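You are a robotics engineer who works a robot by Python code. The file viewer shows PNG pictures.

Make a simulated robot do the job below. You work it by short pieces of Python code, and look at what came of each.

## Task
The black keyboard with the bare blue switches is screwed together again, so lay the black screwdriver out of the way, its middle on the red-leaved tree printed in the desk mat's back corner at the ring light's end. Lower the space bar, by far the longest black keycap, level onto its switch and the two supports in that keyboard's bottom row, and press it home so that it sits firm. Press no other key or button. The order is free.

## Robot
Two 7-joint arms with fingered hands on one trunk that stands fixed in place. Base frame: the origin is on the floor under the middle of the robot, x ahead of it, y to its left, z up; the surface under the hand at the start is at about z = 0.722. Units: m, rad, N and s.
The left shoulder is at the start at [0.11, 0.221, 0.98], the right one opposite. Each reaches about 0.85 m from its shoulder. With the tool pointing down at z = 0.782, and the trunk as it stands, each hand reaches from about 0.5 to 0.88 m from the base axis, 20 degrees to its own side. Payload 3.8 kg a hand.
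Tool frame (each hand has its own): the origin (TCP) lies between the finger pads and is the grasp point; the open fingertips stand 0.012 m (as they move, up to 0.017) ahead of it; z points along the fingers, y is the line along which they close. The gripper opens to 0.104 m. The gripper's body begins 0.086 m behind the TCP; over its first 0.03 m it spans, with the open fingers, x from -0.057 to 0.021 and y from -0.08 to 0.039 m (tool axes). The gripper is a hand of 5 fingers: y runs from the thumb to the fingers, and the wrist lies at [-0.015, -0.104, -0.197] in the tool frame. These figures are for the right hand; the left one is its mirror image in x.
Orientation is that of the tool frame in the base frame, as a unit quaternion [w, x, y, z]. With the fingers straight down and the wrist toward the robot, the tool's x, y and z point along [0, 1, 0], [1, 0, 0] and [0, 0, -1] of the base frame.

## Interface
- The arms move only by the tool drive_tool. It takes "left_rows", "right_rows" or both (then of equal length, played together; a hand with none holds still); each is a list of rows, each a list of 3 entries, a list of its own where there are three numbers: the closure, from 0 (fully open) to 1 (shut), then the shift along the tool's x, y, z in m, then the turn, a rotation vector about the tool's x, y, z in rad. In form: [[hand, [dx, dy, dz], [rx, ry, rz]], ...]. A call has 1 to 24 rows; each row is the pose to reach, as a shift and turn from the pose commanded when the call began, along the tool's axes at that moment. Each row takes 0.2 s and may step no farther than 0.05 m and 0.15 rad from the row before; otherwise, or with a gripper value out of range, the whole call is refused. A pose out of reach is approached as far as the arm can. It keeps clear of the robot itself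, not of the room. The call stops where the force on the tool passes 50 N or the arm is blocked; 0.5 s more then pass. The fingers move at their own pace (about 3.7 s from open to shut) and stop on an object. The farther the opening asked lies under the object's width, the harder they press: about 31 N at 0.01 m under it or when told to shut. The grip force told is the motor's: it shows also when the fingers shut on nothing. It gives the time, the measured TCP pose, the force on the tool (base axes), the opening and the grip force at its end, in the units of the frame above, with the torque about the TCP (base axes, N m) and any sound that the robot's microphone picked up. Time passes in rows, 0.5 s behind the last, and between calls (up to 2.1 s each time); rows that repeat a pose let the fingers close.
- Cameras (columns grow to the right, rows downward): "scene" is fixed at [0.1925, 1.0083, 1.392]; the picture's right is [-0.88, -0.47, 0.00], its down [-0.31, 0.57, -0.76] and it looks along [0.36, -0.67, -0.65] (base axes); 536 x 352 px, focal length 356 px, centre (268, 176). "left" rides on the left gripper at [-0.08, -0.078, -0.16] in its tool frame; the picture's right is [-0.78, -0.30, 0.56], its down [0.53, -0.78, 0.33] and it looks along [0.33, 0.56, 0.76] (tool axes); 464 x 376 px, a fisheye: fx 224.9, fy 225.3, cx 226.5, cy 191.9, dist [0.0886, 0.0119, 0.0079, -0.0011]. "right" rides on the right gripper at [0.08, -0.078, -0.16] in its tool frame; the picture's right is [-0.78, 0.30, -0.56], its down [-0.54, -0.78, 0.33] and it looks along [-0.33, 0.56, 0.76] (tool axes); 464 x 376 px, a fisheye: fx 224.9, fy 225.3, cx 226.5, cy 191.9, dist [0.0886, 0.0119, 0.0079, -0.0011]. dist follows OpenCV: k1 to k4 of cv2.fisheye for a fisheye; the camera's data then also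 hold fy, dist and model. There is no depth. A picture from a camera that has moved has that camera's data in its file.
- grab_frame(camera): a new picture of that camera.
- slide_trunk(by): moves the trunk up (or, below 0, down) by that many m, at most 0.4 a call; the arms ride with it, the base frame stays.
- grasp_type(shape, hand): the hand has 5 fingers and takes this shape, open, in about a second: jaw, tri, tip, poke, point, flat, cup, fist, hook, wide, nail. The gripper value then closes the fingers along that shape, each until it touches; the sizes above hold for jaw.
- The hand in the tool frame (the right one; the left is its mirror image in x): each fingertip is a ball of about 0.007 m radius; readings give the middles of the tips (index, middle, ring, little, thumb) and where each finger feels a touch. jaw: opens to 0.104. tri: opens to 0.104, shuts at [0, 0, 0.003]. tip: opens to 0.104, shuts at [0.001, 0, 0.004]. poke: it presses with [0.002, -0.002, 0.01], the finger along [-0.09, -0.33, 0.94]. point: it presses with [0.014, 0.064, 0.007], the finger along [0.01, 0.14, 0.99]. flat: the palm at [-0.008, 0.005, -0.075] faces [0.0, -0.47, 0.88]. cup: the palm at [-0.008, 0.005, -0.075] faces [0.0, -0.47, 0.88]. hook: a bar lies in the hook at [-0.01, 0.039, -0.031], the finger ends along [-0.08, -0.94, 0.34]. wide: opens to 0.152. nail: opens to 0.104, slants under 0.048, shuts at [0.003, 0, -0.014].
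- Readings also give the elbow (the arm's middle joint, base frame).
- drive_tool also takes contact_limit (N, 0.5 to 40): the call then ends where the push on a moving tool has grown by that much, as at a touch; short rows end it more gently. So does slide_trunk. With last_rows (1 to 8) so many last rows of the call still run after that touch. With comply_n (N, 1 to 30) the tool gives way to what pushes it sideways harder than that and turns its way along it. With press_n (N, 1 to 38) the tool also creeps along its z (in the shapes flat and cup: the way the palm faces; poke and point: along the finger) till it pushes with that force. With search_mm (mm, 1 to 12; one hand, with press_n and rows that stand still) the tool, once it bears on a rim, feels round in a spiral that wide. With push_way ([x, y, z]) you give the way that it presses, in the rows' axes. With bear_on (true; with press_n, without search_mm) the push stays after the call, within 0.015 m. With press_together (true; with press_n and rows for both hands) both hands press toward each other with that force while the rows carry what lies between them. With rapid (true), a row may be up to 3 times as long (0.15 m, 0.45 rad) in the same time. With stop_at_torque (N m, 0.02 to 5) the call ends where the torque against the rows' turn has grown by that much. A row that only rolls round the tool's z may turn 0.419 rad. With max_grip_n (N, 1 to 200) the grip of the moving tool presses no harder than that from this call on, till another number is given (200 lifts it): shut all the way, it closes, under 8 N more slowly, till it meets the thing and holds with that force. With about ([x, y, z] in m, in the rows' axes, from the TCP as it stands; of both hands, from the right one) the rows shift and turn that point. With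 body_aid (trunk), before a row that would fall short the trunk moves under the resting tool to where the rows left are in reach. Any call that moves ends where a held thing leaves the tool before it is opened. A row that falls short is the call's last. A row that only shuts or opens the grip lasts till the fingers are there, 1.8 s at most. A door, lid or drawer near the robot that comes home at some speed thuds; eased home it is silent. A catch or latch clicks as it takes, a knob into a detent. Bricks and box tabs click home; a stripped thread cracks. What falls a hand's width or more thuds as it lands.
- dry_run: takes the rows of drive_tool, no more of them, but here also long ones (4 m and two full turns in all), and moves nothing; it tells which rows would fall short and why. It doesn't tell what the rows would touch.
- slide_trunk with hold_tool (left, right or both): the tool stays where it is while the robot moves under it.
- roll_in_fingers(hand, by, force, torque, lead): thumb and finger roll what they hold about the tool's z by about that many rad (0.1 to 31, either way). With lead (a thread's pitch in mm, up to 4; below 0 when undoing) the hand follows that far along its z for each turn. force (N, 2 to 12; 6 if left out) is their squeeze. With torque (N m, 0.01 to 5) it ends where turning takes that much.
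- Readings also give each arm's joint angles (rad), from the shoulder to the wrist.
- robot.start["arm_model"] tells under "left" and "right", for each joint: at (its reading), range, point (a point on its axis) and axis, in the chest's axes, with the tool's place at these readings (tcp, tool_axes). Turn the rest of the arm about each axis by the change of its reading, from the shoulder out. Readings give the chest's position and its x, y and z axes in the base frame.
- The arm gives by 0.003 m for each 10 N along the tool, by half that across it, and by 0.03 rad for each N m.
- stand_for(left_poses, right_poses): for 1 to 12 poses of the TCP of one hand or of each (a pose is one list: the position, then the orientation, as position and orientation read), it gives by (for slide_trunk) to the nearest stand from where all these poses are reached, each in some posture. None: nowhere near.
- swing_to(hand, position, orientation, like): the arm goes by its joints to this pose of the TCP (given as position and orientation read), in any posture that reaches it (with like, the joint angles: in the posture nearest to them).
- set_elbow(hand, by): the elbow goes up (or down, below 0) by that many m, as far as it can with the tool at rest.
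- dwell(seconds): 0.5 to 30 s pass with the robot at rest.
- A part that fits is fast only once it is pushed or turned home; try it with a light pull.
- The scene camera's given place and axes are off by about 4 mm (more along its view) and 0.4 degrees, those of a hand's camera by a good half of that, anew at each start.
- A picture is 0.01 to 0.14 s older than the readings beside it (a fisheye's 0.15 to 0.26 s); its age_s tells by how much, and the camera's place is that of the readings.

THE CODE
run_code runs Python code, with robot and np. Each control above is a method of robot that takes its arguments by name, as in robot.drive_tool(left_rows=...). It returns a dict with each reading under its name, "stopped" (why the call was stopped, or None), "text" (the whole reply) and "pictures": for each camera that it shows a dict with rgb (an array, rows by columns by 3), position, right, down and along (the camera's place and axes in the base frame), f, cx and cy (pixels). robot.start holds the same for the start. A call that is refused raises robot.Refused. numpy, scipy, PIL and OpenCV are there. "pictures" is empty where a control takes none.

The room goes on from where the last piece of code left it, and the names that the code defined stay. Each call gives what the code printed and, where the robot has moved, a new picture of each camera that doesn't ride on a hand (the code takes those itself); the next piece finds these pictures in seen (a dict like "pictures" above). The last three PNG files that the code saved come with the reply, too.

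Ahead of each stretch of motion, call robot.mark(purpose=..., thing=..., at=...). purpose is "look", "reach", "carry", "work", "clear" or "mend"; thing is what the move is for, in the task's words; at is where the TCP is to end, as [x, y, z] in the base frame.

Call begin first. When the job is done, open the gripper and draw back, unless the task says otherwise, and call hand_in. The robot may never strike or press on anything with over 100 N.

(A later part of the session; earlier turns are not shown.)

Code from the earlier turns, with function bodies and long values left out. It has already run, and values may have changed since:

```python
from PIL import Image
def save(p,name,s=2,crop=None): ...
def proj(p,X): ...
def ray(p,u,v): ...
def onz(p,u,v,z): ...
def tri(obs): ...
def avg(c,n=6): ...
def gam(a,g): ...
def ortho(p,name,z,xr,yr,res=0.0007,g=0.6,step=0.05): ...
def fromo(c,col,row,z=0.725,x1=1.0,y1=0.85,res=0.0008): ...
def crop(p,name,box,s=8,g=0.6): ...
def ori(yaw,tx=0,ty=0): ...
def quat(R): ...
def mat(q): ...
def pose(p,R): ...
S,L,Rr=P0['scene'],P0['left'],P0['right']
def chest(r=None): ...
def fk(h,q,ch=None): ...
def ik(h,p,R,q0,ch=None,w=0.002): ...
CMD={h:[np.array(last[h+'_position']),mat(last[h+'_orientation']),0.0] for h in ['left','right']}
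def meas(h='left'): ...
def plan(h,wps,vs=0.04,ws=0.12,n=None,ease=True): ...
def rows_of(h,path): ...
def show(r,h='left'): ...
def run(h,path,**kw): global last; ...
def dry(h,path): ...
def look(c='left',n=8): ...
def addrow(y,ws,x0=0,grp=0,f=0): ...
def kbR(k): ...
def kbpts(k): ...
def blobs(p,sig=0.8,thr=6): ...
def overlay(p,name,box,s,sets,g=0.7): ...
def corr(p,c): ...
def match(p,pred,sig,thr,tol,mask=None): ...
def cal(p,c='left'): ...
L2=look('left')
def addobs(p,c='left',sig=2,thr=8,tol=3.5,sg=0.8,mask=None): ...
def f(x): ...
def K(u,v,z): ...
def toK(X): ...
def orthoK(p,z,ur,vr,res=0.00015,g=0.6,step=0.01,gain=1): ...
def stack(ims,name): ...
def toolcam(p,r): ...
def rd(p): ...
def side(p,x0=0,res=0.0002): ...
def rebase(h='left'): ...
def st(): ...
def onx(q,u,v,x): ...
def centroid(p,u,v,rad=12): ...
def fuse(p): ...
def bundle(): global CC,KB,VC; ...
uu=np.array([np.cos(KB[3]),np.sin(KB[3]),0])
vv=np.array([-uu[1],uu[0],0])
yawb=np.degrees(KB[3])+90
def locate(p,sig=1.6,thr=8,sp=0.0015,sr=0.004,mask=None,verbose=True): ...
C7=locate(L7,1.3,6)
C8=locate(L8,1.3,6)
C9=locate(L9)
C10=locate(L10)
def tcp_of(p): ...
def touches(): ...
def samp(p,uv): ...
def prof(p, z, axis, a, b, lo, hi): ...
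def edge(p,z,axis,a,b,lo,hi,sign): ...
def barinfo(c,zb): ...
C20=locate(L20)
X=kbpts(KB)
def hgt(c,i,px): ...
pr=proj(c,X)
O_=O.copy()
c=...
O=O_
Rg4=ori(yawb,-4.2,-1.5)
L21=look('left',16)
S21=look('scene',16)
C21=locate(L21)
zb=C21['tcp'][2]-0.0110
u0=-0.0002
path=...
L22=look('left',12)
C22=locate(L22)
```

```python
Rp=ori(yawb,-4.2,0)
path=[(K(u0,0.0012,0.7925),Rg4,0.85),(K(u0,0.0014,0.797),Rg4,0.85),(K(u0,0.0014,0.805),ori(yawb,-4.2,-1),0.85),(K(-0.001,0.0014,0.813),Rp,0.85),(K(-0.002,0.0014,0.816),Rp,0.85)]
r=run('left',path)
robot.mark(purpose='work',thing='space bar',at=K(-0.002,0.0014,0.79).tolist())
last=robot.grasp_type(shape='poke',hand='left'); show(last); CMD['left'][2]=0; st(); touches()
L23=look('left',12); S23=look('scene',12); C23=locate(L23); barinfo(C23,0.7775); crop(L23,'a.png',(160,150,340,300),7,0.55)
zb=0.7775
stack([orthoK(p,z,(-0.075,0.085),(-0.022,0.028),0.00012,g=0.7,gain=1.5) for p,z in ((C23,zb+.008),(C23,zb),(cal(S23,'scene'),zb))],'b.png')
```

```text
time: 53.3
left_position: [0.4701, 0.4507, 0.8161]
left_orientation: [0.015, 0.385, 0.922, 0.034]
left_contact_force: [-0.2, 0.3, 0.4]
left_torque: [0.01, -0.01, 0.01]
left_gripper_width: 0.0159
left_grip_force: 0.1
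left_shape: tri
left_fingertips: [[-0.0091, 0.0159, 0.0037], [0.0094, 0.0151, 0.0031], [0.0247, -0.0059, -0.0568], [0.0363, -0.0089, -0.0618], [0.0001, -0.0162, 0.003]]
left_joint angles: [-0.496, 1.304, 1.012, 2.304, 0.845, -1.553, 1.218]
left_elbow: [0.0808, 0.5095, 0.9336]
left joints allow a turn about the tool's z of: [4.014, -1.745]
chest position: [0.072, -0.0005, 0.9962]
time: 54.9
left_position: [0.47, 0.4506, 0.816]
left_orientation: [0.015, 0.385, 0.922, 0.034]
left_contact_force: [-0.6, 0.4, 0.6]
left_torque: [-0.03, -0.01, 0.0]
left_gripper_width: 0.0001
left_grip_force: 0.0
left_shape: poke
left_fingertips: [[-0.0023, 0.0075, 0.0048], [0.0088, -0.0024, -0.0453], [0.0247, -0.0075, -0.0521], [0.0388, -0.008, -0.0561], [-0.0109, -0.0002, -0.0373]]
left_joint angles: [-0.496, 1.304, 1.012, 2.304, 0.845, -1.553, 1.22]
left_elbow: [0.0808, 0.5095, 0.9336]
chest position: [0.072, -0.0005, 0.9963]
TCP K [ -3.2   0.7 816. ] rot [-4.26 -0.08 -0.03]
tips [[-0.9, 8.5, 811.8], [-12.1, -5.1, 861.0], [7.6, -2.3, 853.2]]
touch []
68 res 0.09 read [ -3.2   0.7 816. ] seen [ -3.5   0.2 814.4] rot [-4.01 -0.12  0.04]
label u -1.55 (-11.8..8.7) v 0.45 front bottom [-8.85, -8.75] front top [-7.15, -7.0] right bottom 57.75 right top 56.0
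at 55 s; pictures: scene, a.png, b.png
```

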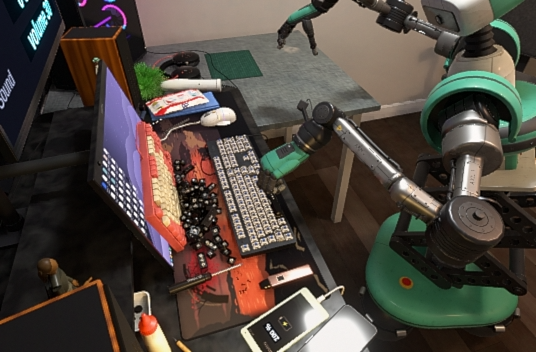

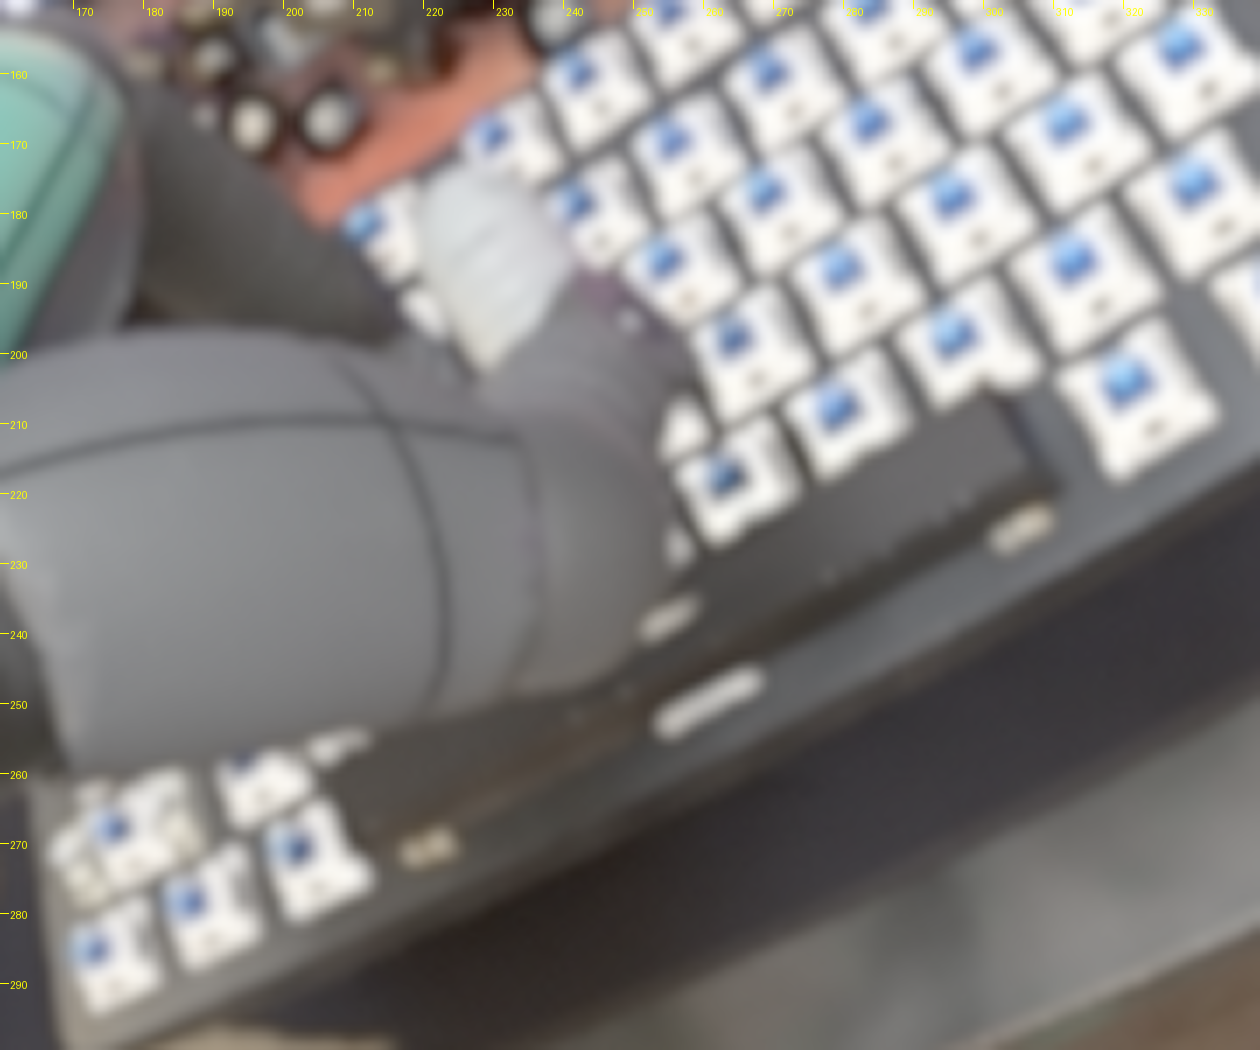

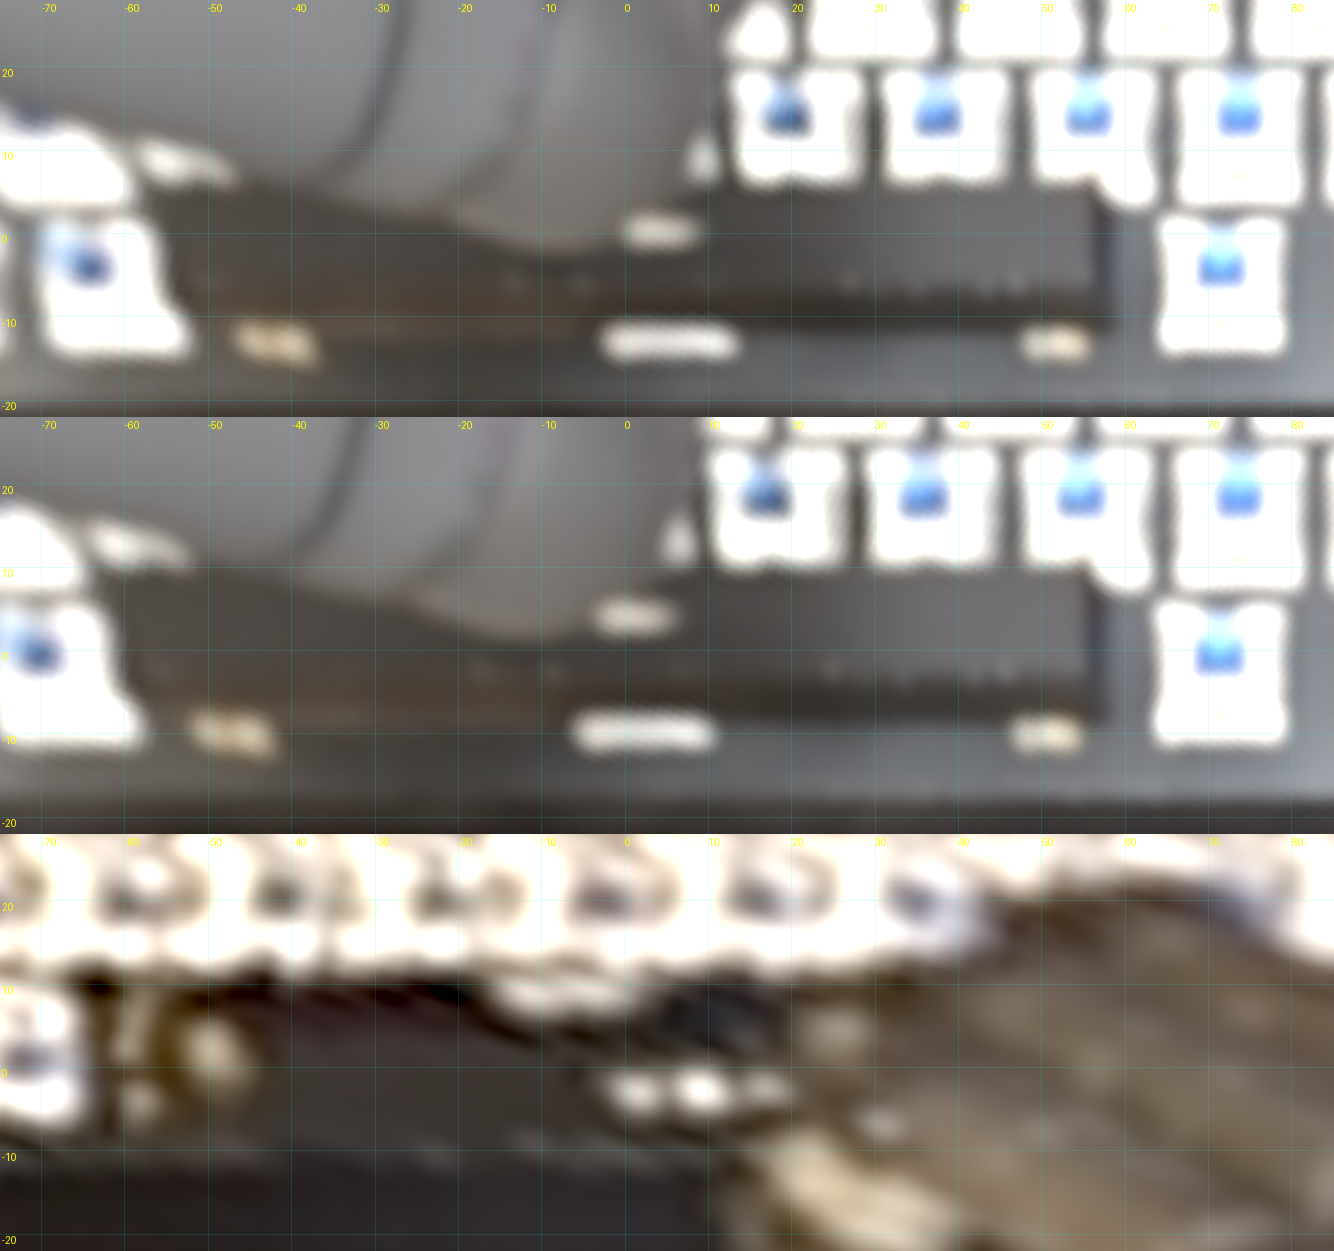

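```python
path=[(K(-0.0016,v,z),Rp,0.0) for v,z in ((-0.001,0.8135),(-0.004,0.808),(-0.0055,0.804),(-0.0058,0.8025))]
r=run('left',path); st(); touches()
L24=look('left',8); C24=locate(L24); S24=look('scene',8); crop(L24,'a.png',(160,150,340,300),6,0.55); crop(S24,'b.png',(235,155,315,235),10,0.5)
```

```text
time: 56.2
left_position: [0.4653, 0.4448, 0.8038]
left_orientation: [0.015, 0.387, 0.921, 0.035]
left_contact_force: [0.2, -0.8, -0.3]
left_torque: [0.01, 0.01, 0.01]
left_gripper_width: 0.0001
left_grip_force: 0.0
left_shape: poke
left_fingertips: [[-0.0029, -0.0016, 0.0025], [0.0092, -0.0028, -0.0474], [0.0252, -0.0071, -0.0562], [0.0372, -0.0093, -0.0614], [-0.0061, -0.0052, -0.0408]]
left_joint angles: [-0.543, 1.293, 1.011, 2.33, 0.817, -1.532, 1.251]
left_elbow: [0.0772, 0.513, 0.937]
left joints allow a turn about the tool's z of: [4.014, -1.745]
chest position: [0.0718, -0.0005, 0.9969]
TCP K [ -2.4  -6.7 803.8] rot [-4.37 -0.04  0.22]
tips [[0.5, -8.1, 801.2], [-11.6, -13.1, 850.8], [3.7, -15.0, 844.1]]
touch []
73 res 0.14 read [ -2.4  -6.7 803.8] seen [ -2.5  -6.7 802.1] rot [-4.2  -0.14  0.06]
at 56 s; pictures: scene, a.png, b.png
```

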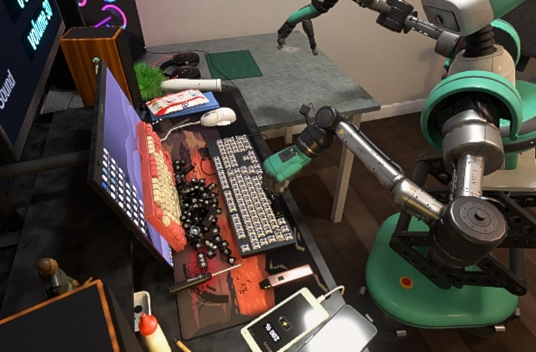

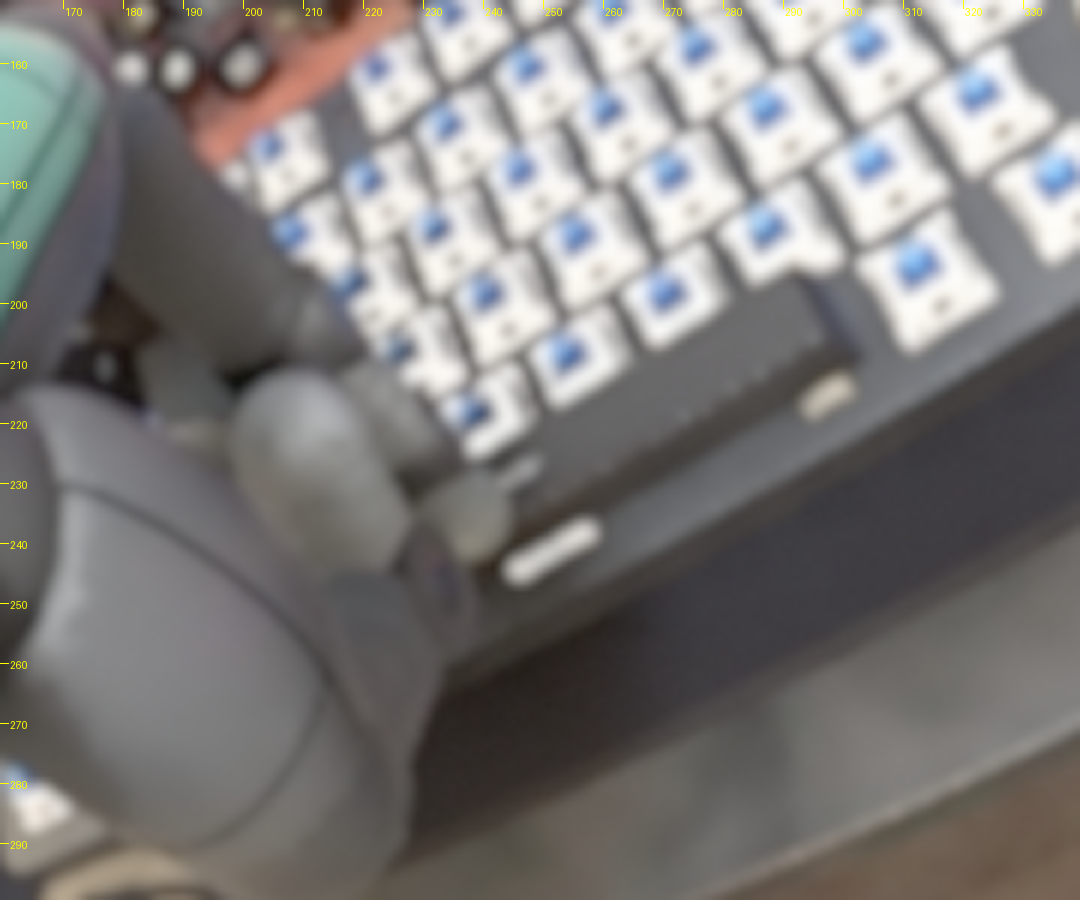

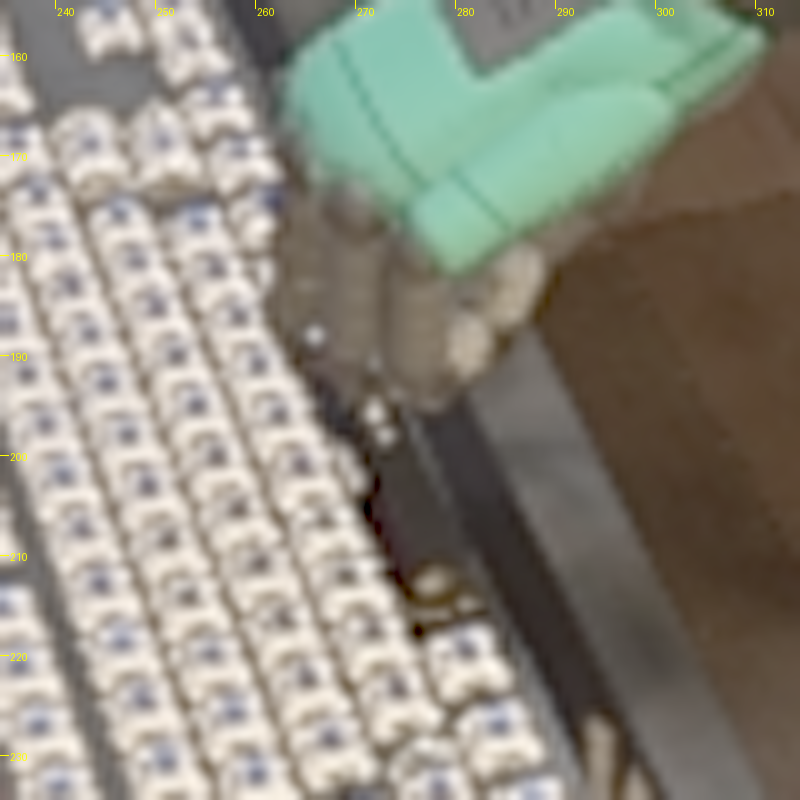

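```python
up,vp=-0.0015,0.0018
path=[(K(up,v,z),Rp,0.0) for v,z in ((-0.002,0.8015),(0.001,0.8003),(vp,0.7985),(vp,0.797),(vp,0.7958),(vp,0.7946),(vp,0.7934),(vp,0.7922),(vp,0.791),(vp,0.790))]
r=run('left',path,contact_limit=2.5); st(); touches()
L25=look('left',8); C25=locate(L25); crop(L25,'a.png',(160,150,340,300),6,0.55)
for z in (0.774,0.776,0.778): barinfo(C25,z)
```

```text
time: 58.6
left_position: [0.4711, 0.4479, 0.7936]
left_orientation: [0.015, 0.386, 0.922, 0.034]
left_contact_force: [0.1, 0.5, 0.7]
left_torque: [-0.02, 0.02, 0.01]
left_gripper_width: 0.0001
left_grip_force: 0.1
left_shape: poke
left_fingertips: [[-0.0024, 0.0009, 0.0032], [0.0092, -0.0028, -0.0474], [0.0252, -0.0071, -0.0562], [0.0372, -0.0093, -0.0614], [-0.0059, -0.0035, -0.0409]]
left_touch: [[-0.0042, 0.0038, 0.0112], -, -, -, -]
left_joint angles: [-0.546, 1.306, 0.983, 2.302, 0.801, -1.501, 1.258]
left_elbow: [0.0798, 0.5069, 0.9367]
left joints allow a turn about the tool's z of: [4.014, -1.745]
chest position: [0.0717, -0.0005, 0.9968]
heard: snap, click
stopped in row 10 (left hand): the force on the tool changed by as much as was asked; the commanded pose now lies on the row's line, as far along as the tool got
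TCP K [ -0.5  -0.4 793.6] rot [-4.26 -0.08  0.07]
tips [[1.9, 0.7, 790.5], [-9.8, -6.7, 840.6], [5.3, -6.9, 834.1]]
touch [(0, [3.7, 4.2, 782.7])]
66 res 0.12 read [ -0.5  -0.4 793.6] seen [ -1.5   0.4 793.6] rot [-4.1  -0.11  0.01]
label u 1.60 (-6.1..9.3) v 0.30 front bottom [-8.9, -8.9] front top [-7.2, -7.1] right bottom 58.25 right top 56.3
label u 2.02 (-6.0..10.1) v -0.65 front bottom [-9.75, -9.8] front top [-8.2, -8.05] right bottom 58.4 right top 56.5
label u 2.72 (-6.4..11.8) v 3.95 front bottom [-10.65, -10.65] front top [-9.15, -9.0] right bottom 58.55 right top 56.65
at 59 s; pictures: scene, a.png
```

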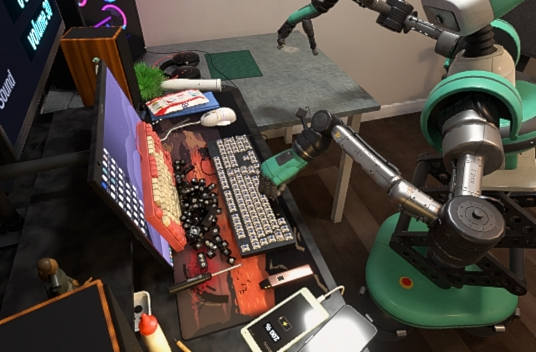

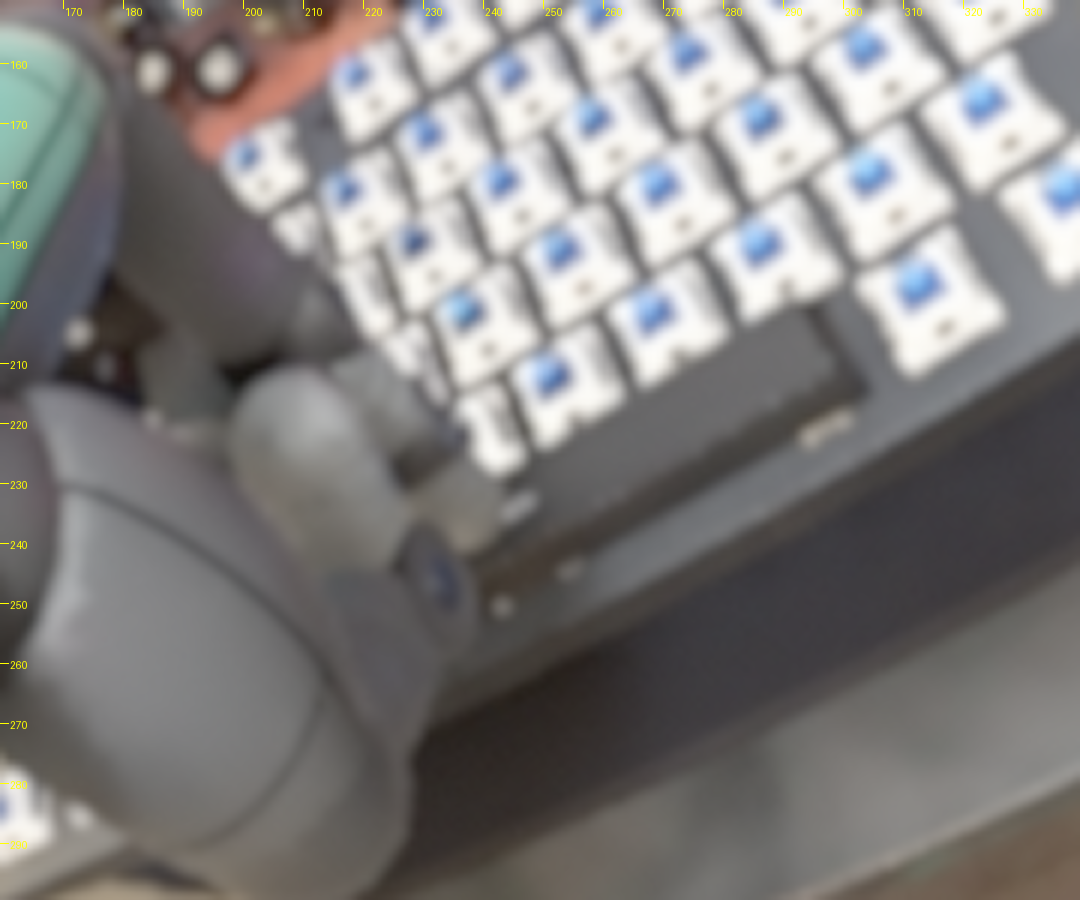

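```python
CMD['left']=[K(up,vp,0.7933),Rp,0.0]
up,vp=-0.003,-0.0012
robot.mark(purpose='work',thing='space bar',at=K(up,vp,0.788).tolist())
path=[(K(-0.0023,0.0,0.7935),Rp,0.0),(K(up,vp,0.7932),Rp,0.0)]+[(K(up,vp,z),Rp,0.0) for z in np.arange(0.792,0.7805,-0.001)]
r=run('left',path,contact_limit=14); st(); touches()
L26=look('left',8); C26=locate(L26); crop(L26,'a.png',(160,150,340,300),6,0.55)
for z in (0.770,0.772,0.774): barinfo(C26,z)
```

```text
time: 61.7
left_position: [0.4699, 0.4479, 0.7927]
left_orientation: [0.019, 0.386, 0.921, 0.037]
left_contact_force: [-0.7, -0.7, 4.0]
left_torque: [0.0, -0.04, 0.03]
left_gripper_width: 0.0001
left_grip_force: 0.2
left_shape: poke
left_fingertips: [[-0.0024, 0.0009, 0.0032], [0.0092, -0.0028, -0.0474], [0.0252, -0.0071, -0.0562], [0.0372, -0.0093, -0.0614], [-0.0059, -0.0035, -0.0409]]
left_touch: [[-0.0051, 0.0043, 0.0107], -, -, -, -]
left_joint angles: [-0.543, 1.29, 0.976, 2.314, 0.787, -1.497, 1.258]
left_elbow: [0.0757, 0.5074, 0.9324]
left joints allow a turn about the tool's z of: [4.014, -1.745]
chest position: [0.0725, -0.0001, 0.995]
stopped in row 13 (left hand): the force on the tool changed by as much as was asked; the commanded pose now lies on the row's line, as far along as the tool got
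TCP K [ -1.4  -1.3 792.7] rot [-4.76 -0.37  0.12]
tips [[1.1, -0.1, 789.6], [-10.9, -8.0, 839.6], [4.3, -8.2, 833.2]]
touch [(0, [3.8, 3.9, 782.4])]
67 res 0.15 read [ -1.4  -1.3 792.7] seen [ -2.6  -1.2 792.6] rot [-4.52 -0.41  0.03]
label u -0.60 (-8.9..7.7) v 2.10 front bottom [-7.3, -7.5] front top [-5.65, -5.45] right bottom 57.8 right top 55.65
label u 0.30 (-7.9..8.5) v 1.05 front bottom [-8.25, -8.4] front top [-6.6, -6.45] right bottom 57.95 right top 55.9
label u 1.20 (-6.9..9.3) v -0.00 front bottom [-9.15, -9.35] front top [-7.6, -7.45] right bottom 58.05 right top 56.15
at 62 s; pictures: scene, a.png
```

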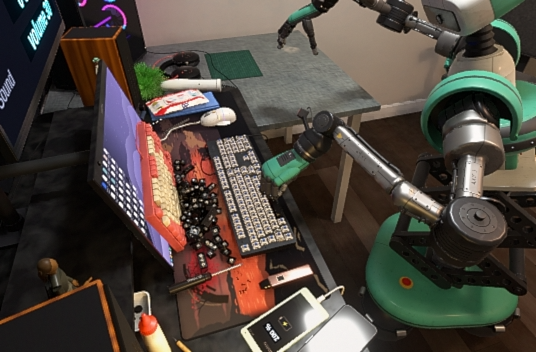

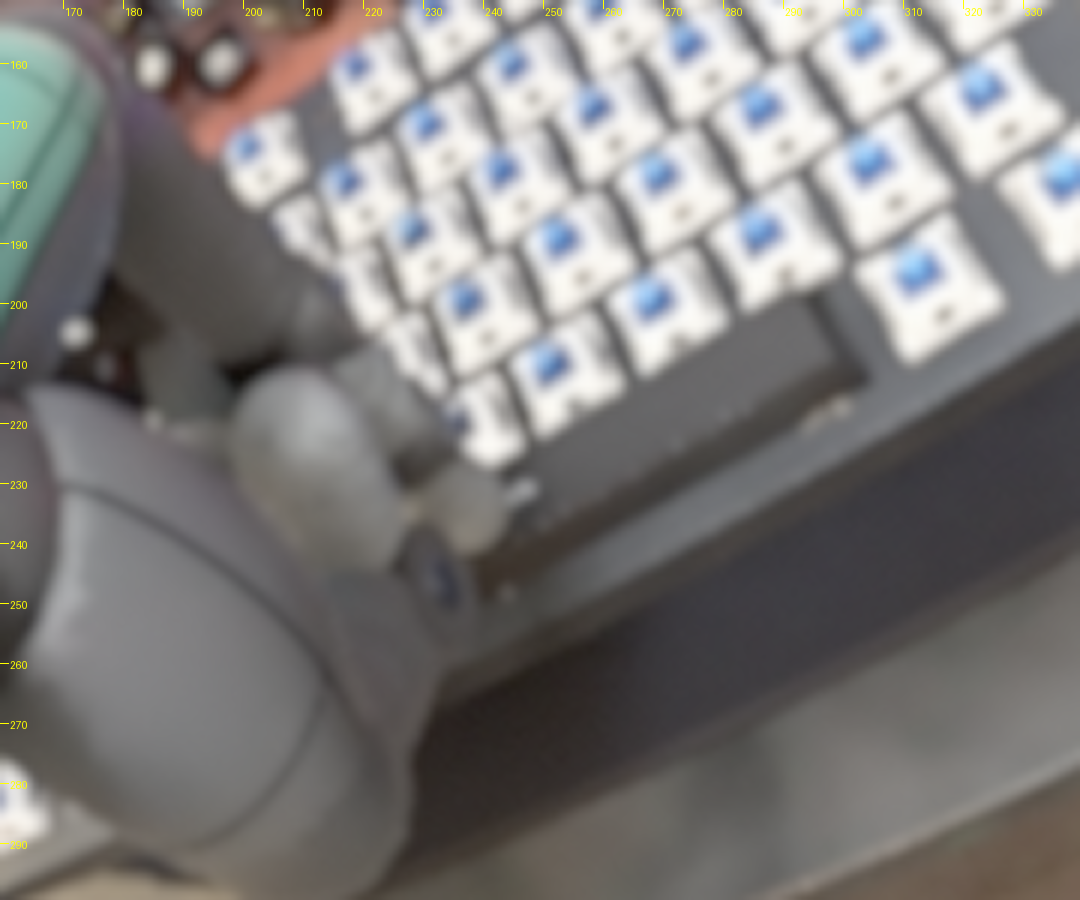

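```python
CMD['left']=[K(-0.0022,-0.0008,0.7912),Rp,0.0]
robot.mark(purpose='work',thing='space bar',at=K(0.041,-0.003,0.792).tolist())
path=[(K(u,v,z),Rp,0.0) for u,v,z in ((-0.0022,-0.001,0.795),(-0.002,-0.001,0.801),(0.008,-0.002,0.805),(0.024,-0.003,0.805),(0.037,-0.003,0.804),(0.041,-0.003,0.803),(0.041,-0.003,0.8025))]
r=run('left',path); st(); touches()
L27=look('left',12); S27=look('scene',12); C27=locate(L27); crop(L27,'a.png',(140,150,320,300),6,0.55)
for z in (0.774,0.776,0.778): barinfo(C27,z)
zb=0.7775
stack([orthoK(p,z,(-0.075,0.085),(-0.022,0.022),0.00013,g=0.7,gain=1.5) for p,z in ((C24,zb),(C27,zb),(cal(S23,'scene'),zb),(cal(S27,'scene'),zb))],'b.png')
```

```text
time: 63.2
left_position: [0.4966, 0.4159, 0.8032]
left_orientation: [0.017, 0.385, 0.922, 0.035]
left_contact_force: [0.4, -0.3, -0.8]
left_torque: [0.04, -0.01, -0.01]
left_gripper_width: 0.0001
left_grip_force: 0.1
left_shape: poke
left_fingertips: [[-0.0023, -0.0006, 0.0027], [0.0092, -0.0028, -0.0474], [0.0252, -0.0071, -0.0562], [0.0372, -0.0093, -0.0614], [-0.0059, -0.0035, -0.0409]]
left_joint angles: [-0.511, 1.485, 0.925, 2.274, 0.85, -1.524, 1.407]
left_elbow: [0.1178, 0.5105, 0.9677]
left joints allow a turn about the tool's z of: [4.189, -1.745]
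chest position: [0.0732, 0.0002, 0.9952]
TCP K [ 40.2  -4.7 803.2] rot [-4.45 -0.25 -0.03]
tips [[42.5, -5.1, 800.5], [30.8, -11.2, 850.2], [45.9, -11.4, 843.7]]
touch []
63 res 0.11 read [ 40.2  -4.7 803.2] seen [ 37.8  -4.5 803.7] rot [-4.31 -0.2  -0.08]
label u -0.02 (-6.0..6.0) v 3.95 front bottom [-7.6, -8.3] front top [-6.0, -5.6] right bottom 57.05 right top 54.65
label u -2.58 (-11.2..6.0) v 3.95 front bottom [-8.4, -9.2] front top [-5.05, -6.55] right bottom 57.7 right top 55.35
label u -2.93 (-12.1..6.2) v 3.95 front bottom [-9.3, -10.1] front top [-5.05, -7.55] right bottom 58.4 right top 56.1
at 63 s; pictures: scene, a.png, b.png
```

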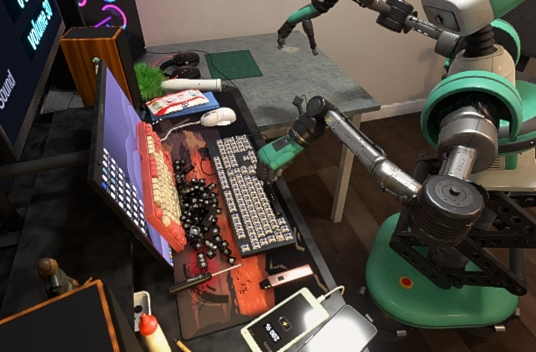

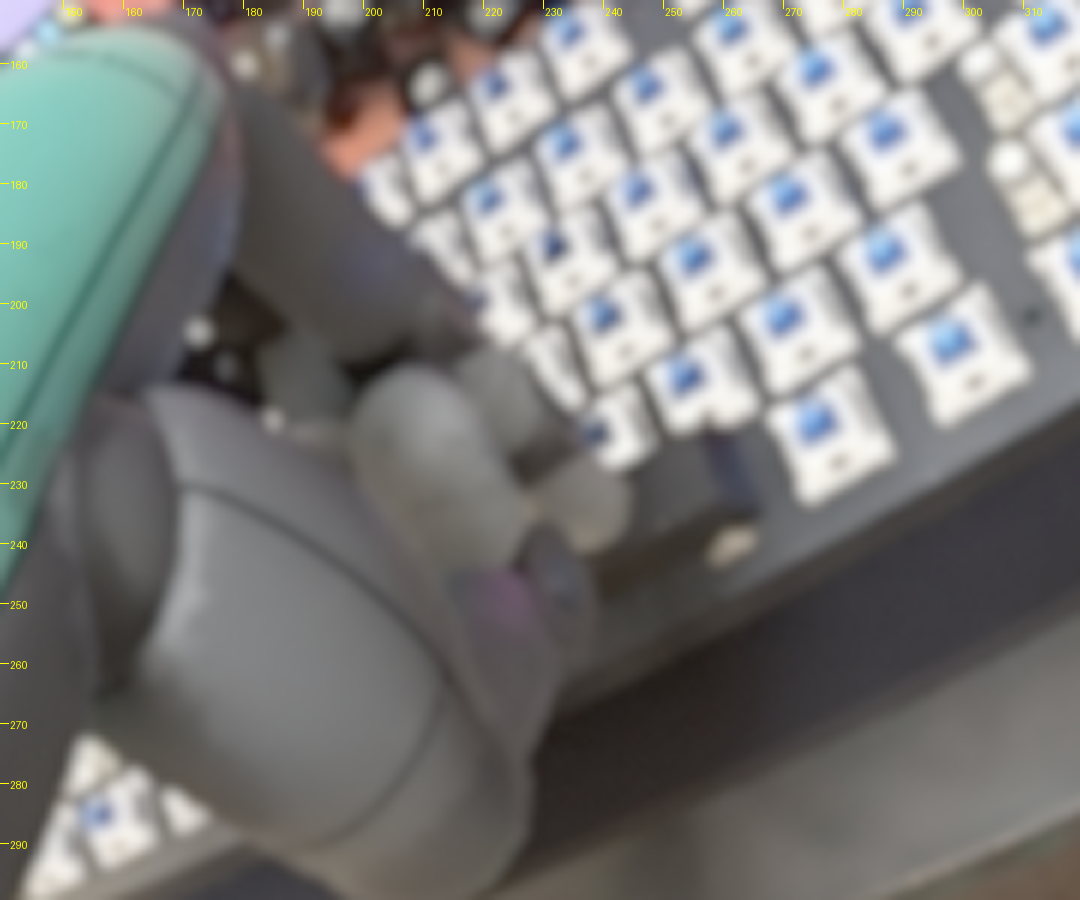

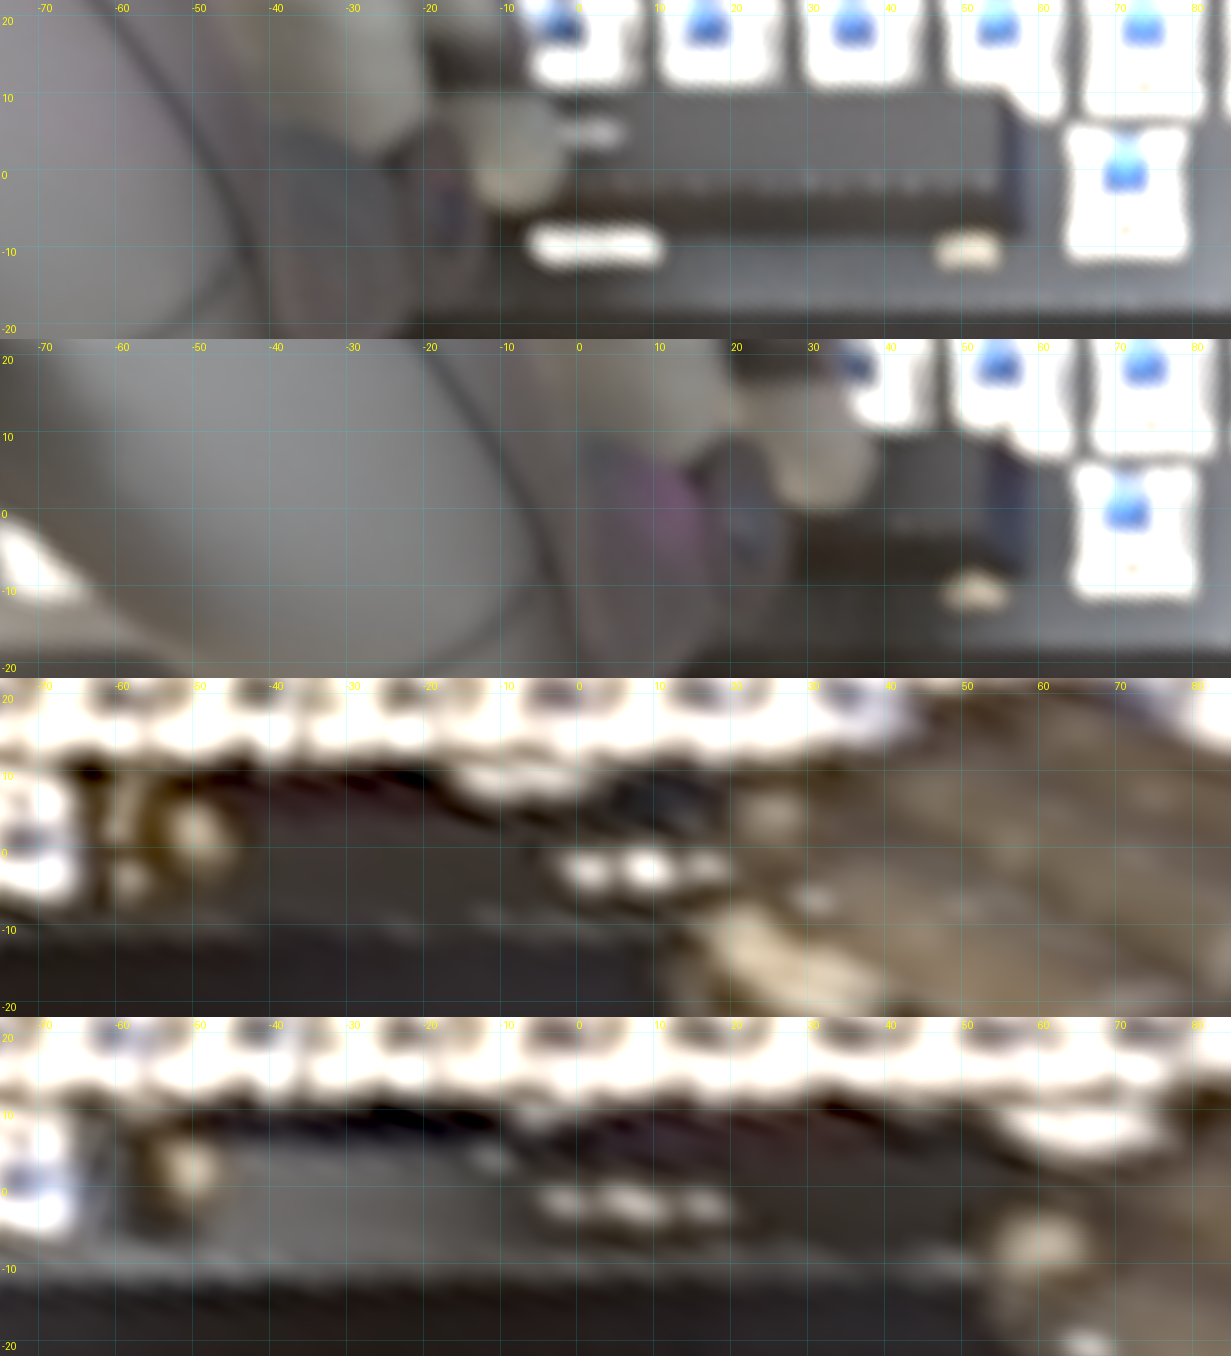

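```python
robot.mark(purpose='work',thing='space bar',at=K(0.045,-0.004,0.792).tolist())
path=[(K(0.045,-0.003,0.8005),Rp,0.0)]+[(K(0.0465,-0.003,z),Rp,0.0) for z in (0.798,0.7955,0.793,0.7915,0.790,0.7885,0.787,0.7855,0.784)]
r=run('left',path,contact_limit=10); st(); touches()
L28=look('left',8); S28=look('scene',12); C28=locate(L28)
CMD['left']=[K(0.0465,-0.003,last['left_position'][2]-0.001),Rp,0.0]
stack([orthoK(p,z,(-0.075,0.085),(-0.022,0.022),0.00013,g=0.7,gain=1.5) for p,z in ((C28,0.7737),(cal(S28,'scene'),0.7737),(cal(S27,'scene'),0.7775))],'b.png')
```

```text
time: 65.7
left_position: [0.5013, 0.4133, 0.7931]
left_orientation: [0.019, 0.386, 0.922, 0.036]
left_contact_force: [1.4, -0.9, 2.2]
left_torque: [-0.01, -0.02, -0.02]
left_gripper_width: 0.0001
left_grip_force: 0.1
left_shape: poke
left_fingertips: [[-0.0023, -0.0006, 0.0027], [0.0092, -0.0028, -0.0474], [0.0252, -0.0071, -0.0562], [0.0372, -0.0093, -0.0614], [-0.0059, -0.0035, -0.0409]]
left_touch: [[-0.006, 0.0029, 0.0108], -, -, -, -]
left_joint angles: [-0.522, 1.508, 0.895, 2.265, 0.831, -1.492, 1.443]
left_elbow: [0.1217, 0.5137, 0.9704]
left joints allow a turn about the tool's z of: [4.189, -1.745]
chest position: [0.0729, -0.0002, 0.9952]
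heard: click
stopped in row 10 (left hand): the force on the tool changed by as much as was asked; the commanded pose now lies on the row's line, as far along as the tool got
TCP K [ 45.3  -3.2 793.1] rot [-4.65 -0.42  0.07]
tips [[47.6, -3.6, 790.4], [35.8, -9.8, 840.0], [50.9, -10.0, 833.6]]
touch [(0, [51.4, 0.5, 782.6])]
62 res 0.1 read [ 45.3  -3.2 793.1] seen [ 46.   -3.3 792.4] rot [-4.53 -0.53  0.  ]
at 66 s; pictures: scene, b.png
```

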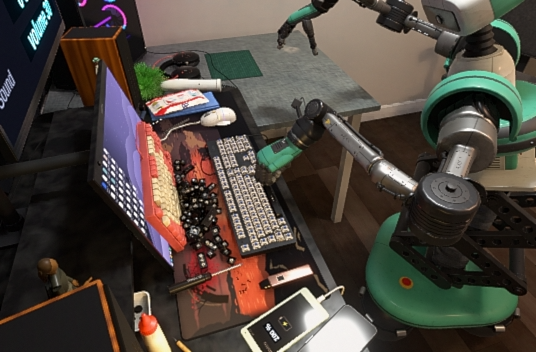

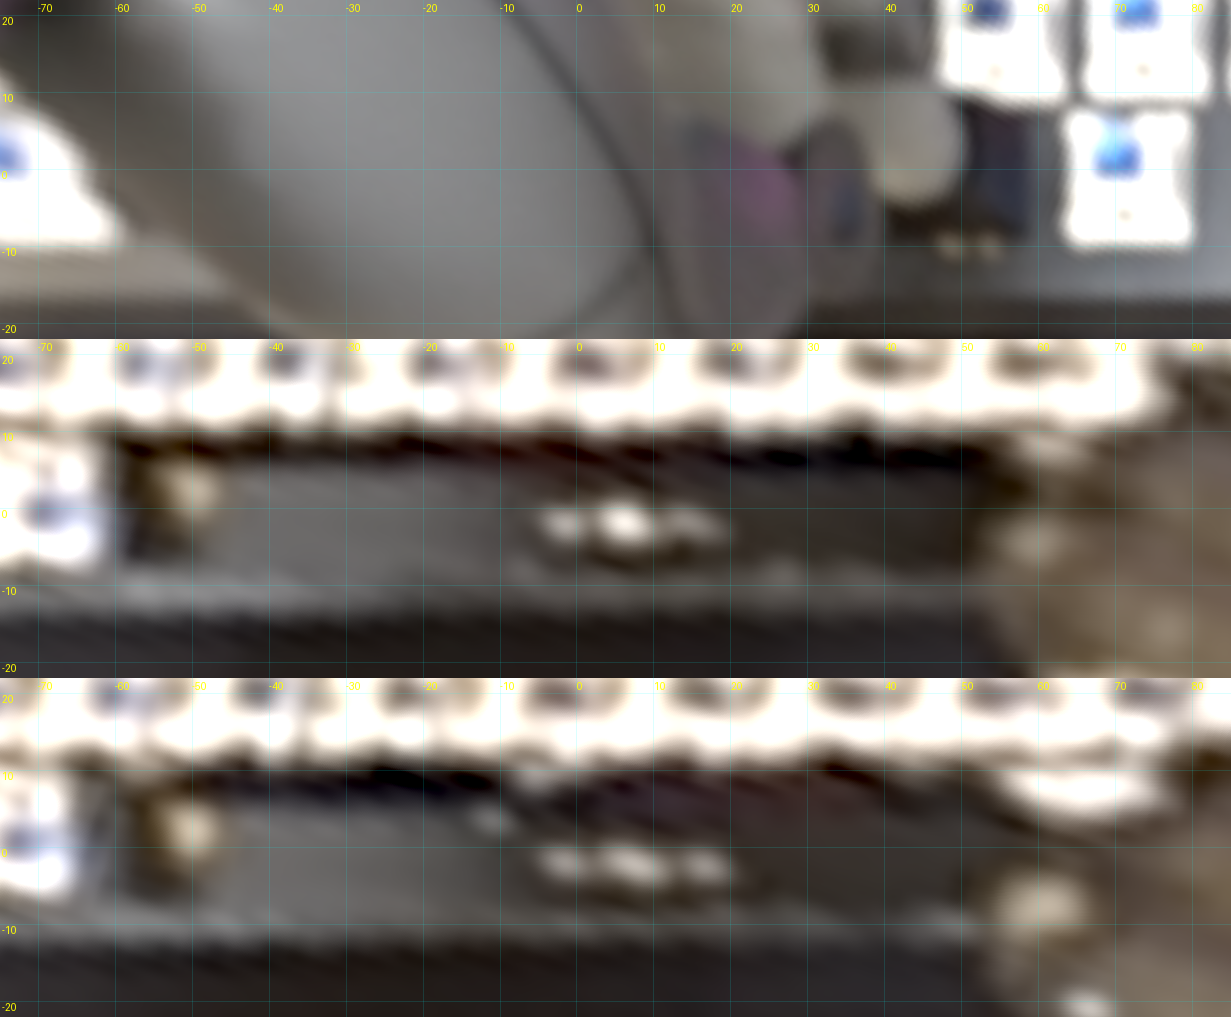

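```python
ul=-0.0575
robot.mark(purpose='work',thing='space bar',at=K(ul,-0.003,0.792).tolist())
path=[(K(u,v,z),Rp,0.0) for u,v,z in ((0.0465,-0.003,0.797),(0.045,-0.003,0.803),(0.028,-0.003,0.807),(0.0,-0.003,0.808),(-0.028,-0.003,0.8075),(-0.049,-0.003,0.8055),(-0.0565,-0.003,0.803),(ul,-0.003,0.8005))]
r=run('left',path); st()
d=toK(meas()[0])/1000
path=[(K(ul,-0.003,z),Rp,0.0) for z in (0.798,0.7955,0.793,0.7915,0.790,0.7885,0.787,0.7855,0.784)]
if abs(d[0]-ul)<0.0025 and abs(d[1]+0.003)<0.0025:
    r=run('left',path,contact_limit=10); st(); touches()
L29=look('left',8); S29=look('scene',12); C29=locate(L29); barinfo(C29,0.7737)
stack([orthoK(p,z,(-0.075,0.085),(-0.022,0.022),0.00013,g=0.7,gain=1.5) for p,z in ((C29,0.7737),(C29,0.7817))],'b.png')
```

```text
time: 67.6
left_position: [0.4297, 0.4873, 0.8009]
left_orientation: [0.015, 0.387, 0.921, 0.034]
left_contact_force: [-0.3, 0.1, 0.4]
left_torque: [0.03, 0.02, -0.01]
left_gripper_width: 0.0001
left_grip_force: 0.1
left_shape: poke
left_fingertips: [[-0.0023, -0.0006, 0.0027], [0.0092, -0.0028, -0.0474], [0.0252, -0.0071, -0.0562], [0.0372, -0.0093, -0.0614], [-0.0059, -0.0035, -0.0409]]
left_joint angles: [-0.525, 1.065, 1.08, 2.347, 0.799, -1.517, 1.023]
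left_elbow: [0.0274, 0.4916, 0.8939]
left joints allow a turn about the tool's z of: [4.014, -0.873]
chest position: [0.0724, -0.0003, 0.9947]
TCP K [-57.6  -2.2 800.9] rot [-4.26 -0.08  0.22]
time: 69.8
left_position: [0.4285, 0.4865, 0.7928]
left_orientation: [0.017, 0.387, 0.921, 0.037]
left_contact_force: [-0.5, -0.4, 2.4]
left_torque: [0.0, -0.02, 0.01]
left_gripper_width: 0.0001
left_grip_force: 0.1
left_shape: poke
left_fingertips: [[-0.002, 0.0009, 0.003], [0.0092, -0.0028, -0.0474], [0.0252, -0.0071, -0.0562], [0.0372, -0.0093, -0.0614], [-0.0059, -0.0035, -0.0409]]
left_touch: [[-0.0051, 0.0036, 0.0112], -, -, -, -]
left_joint angles: [-0.531, 1.052, 1.056, 2.353, 0.771, -1.492, 1.031]
left_elbow: [0.0231, 0.4884, 0.8912]
left joints allow a turn about the tool's z of: [4.014, -1.047]
chest position: [0.072, -0.0007, 0.9947]
heard: click
stopped in row 8 (left hand): the force on the tool changed by as much as was asked; the commanded pose now lies on the row's line, as far along as the tool got
TCP K [-57.9  -3.6 792.8] rot [-4.67 -0.16  0.22]
tips [[-55.9, -2.5, 789.9], [-67.3, -10.2, 839.8], [-52.1, -10.4, 833.3]]
touch [(0, [-52.8, 0.9, 781.9])]
70 res 0.1 read [-57.9  -3.6 792.8] seen [-57.8  -2.7 792.8] rot [-4.57 -0.15  0.1 ]
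label u -0.02 (-9.4..9.4) v 0.05 front bottom [-9.1, -9.15] front top [-7.3, -7.2] right bottom 58.6 right top 55.4
at 70 s; pictures: scene, b.png
```

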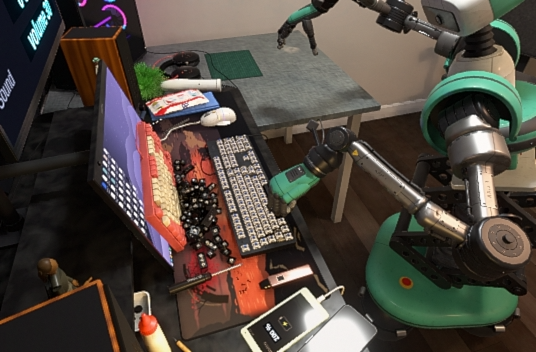

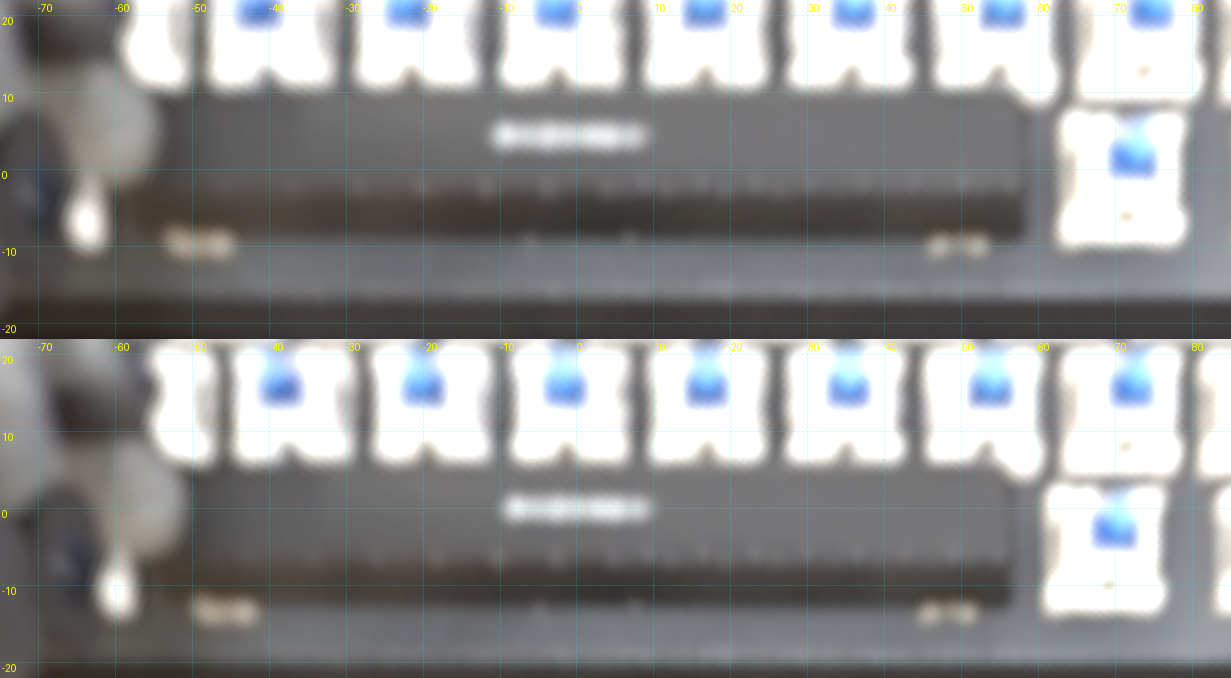

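```python
CMD['left']=[K(ul,-0.003,0.7922),Rp,0.0]
end=K(-0.06,-0.05,0.90)
robot.mark(purpose='clear',thing='space bar',at=end.tolist())
path=plan('left',[(K(ul,-0.005,0.82),Rp,0.0),(end,ori(yawb),0.0)],vs=0.025)
r=run('left',path)
last=robot.grasp_type(shape='jaw',hand='left'); show(last)
L30=look('left',12); S30=look('scene',12); C30=locate(L30,1.1,4); barinfo(C30,0.7775)
c=cal(S30,'scene'); a=onz(c,169,289.5,0.762); b=onz(c,241,264,0.763); print('screwdriver',a,b,(a+b)/2)
crop(L30,'a.png',(0,0,464,376),3,0.7); crop(S30,'b.png',(0,0,400,352),3,0.8)
dif=np.abs(S30['rgb']/S30['rgb'][:,:200].mean()-S['rgb']/S['rgb'][:,:200].mean()).mean(2)
Image.fromarray(np.clip(dif*200,0,255).astype(np.uint8)).resize((1072,704)).save('c.png')
```

```text
time: 71.7
left_position: [0.3929, 0.4553, 0.9007]
left_orientation: [0.002, 0.385, 0.923, 0.003]
left_contact_force: [-0.4, -0.8, -0.5]
left_torque: [-0.01, 0.03, 0.0]
left_gripper_width: 0.0001
left_grip_force: 0.1
left_shape: poke
left_fingertips: [[-0.002, 0.0009, 0.003], [0.0092, -0.0028, -0.0474], [0.0252, -0.0071, -0.0562], [0.0372, -0.0093, -0.0614], [-0.0059, -0.0035, -0.0409]]
left_joint angles: [-0.335, 1.169, 1.292, 2.389, 1.101, -1.89, 1.0]
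left_elbow: [0.0616, 0.5, 0.9097]
left joints allow a turn about the tool's z of: [2.443, -0.349]
chest position: [0.0723, -0.0003, 0.9948]
time: 72.6
left_position: [0.393, 0.4554, 0.9003]
left_orientation: [0.002, 0.385, 0.923, 0.003]
left_contact_force: [0.0, -0.2, -0.2]
left_torque: [0.03, 0.02, 0.03]
left_gripper_width: 0.0949
left_grip_force: 0.0
left_shape: jaw
left_fingertips: [[-0.0056, 0.0533, 0.0051], [0.0111, 0.0555, 0.0041], [0.0268, 0.0503, 0.0022], [0.0432, 0.0461, -0.0138], [-0.0006, -0.0559, 0.0015]]
left_joint angles: [-0.335, 1.169, 1.29, 2.389, 1.101, -1.89, 1.0]
left_elbow: [0.0616, 0.5, 0.9097]
chest position: [0.0723, -0.0003, 0.9948]
99 res 0.09 read [-60.7 -50.7 900.3] seen [-61.2 -50.5 899.3] rot [-0.09 -0.08 -0.05]
label u -0.15 (-10.2..9.9) v 0.10 front bottom [-8.85, -8.75] front top [-7.4, -7.55] right bottom 60.95 right top 53.5
screwdriver [0.5436 0.7572 0.762 ] [0.4473 0.6399 0.763 ] [0.4954 0.6986 0.7625]
at 73 s; pictures: scene, a.png, b.png, c.png
```

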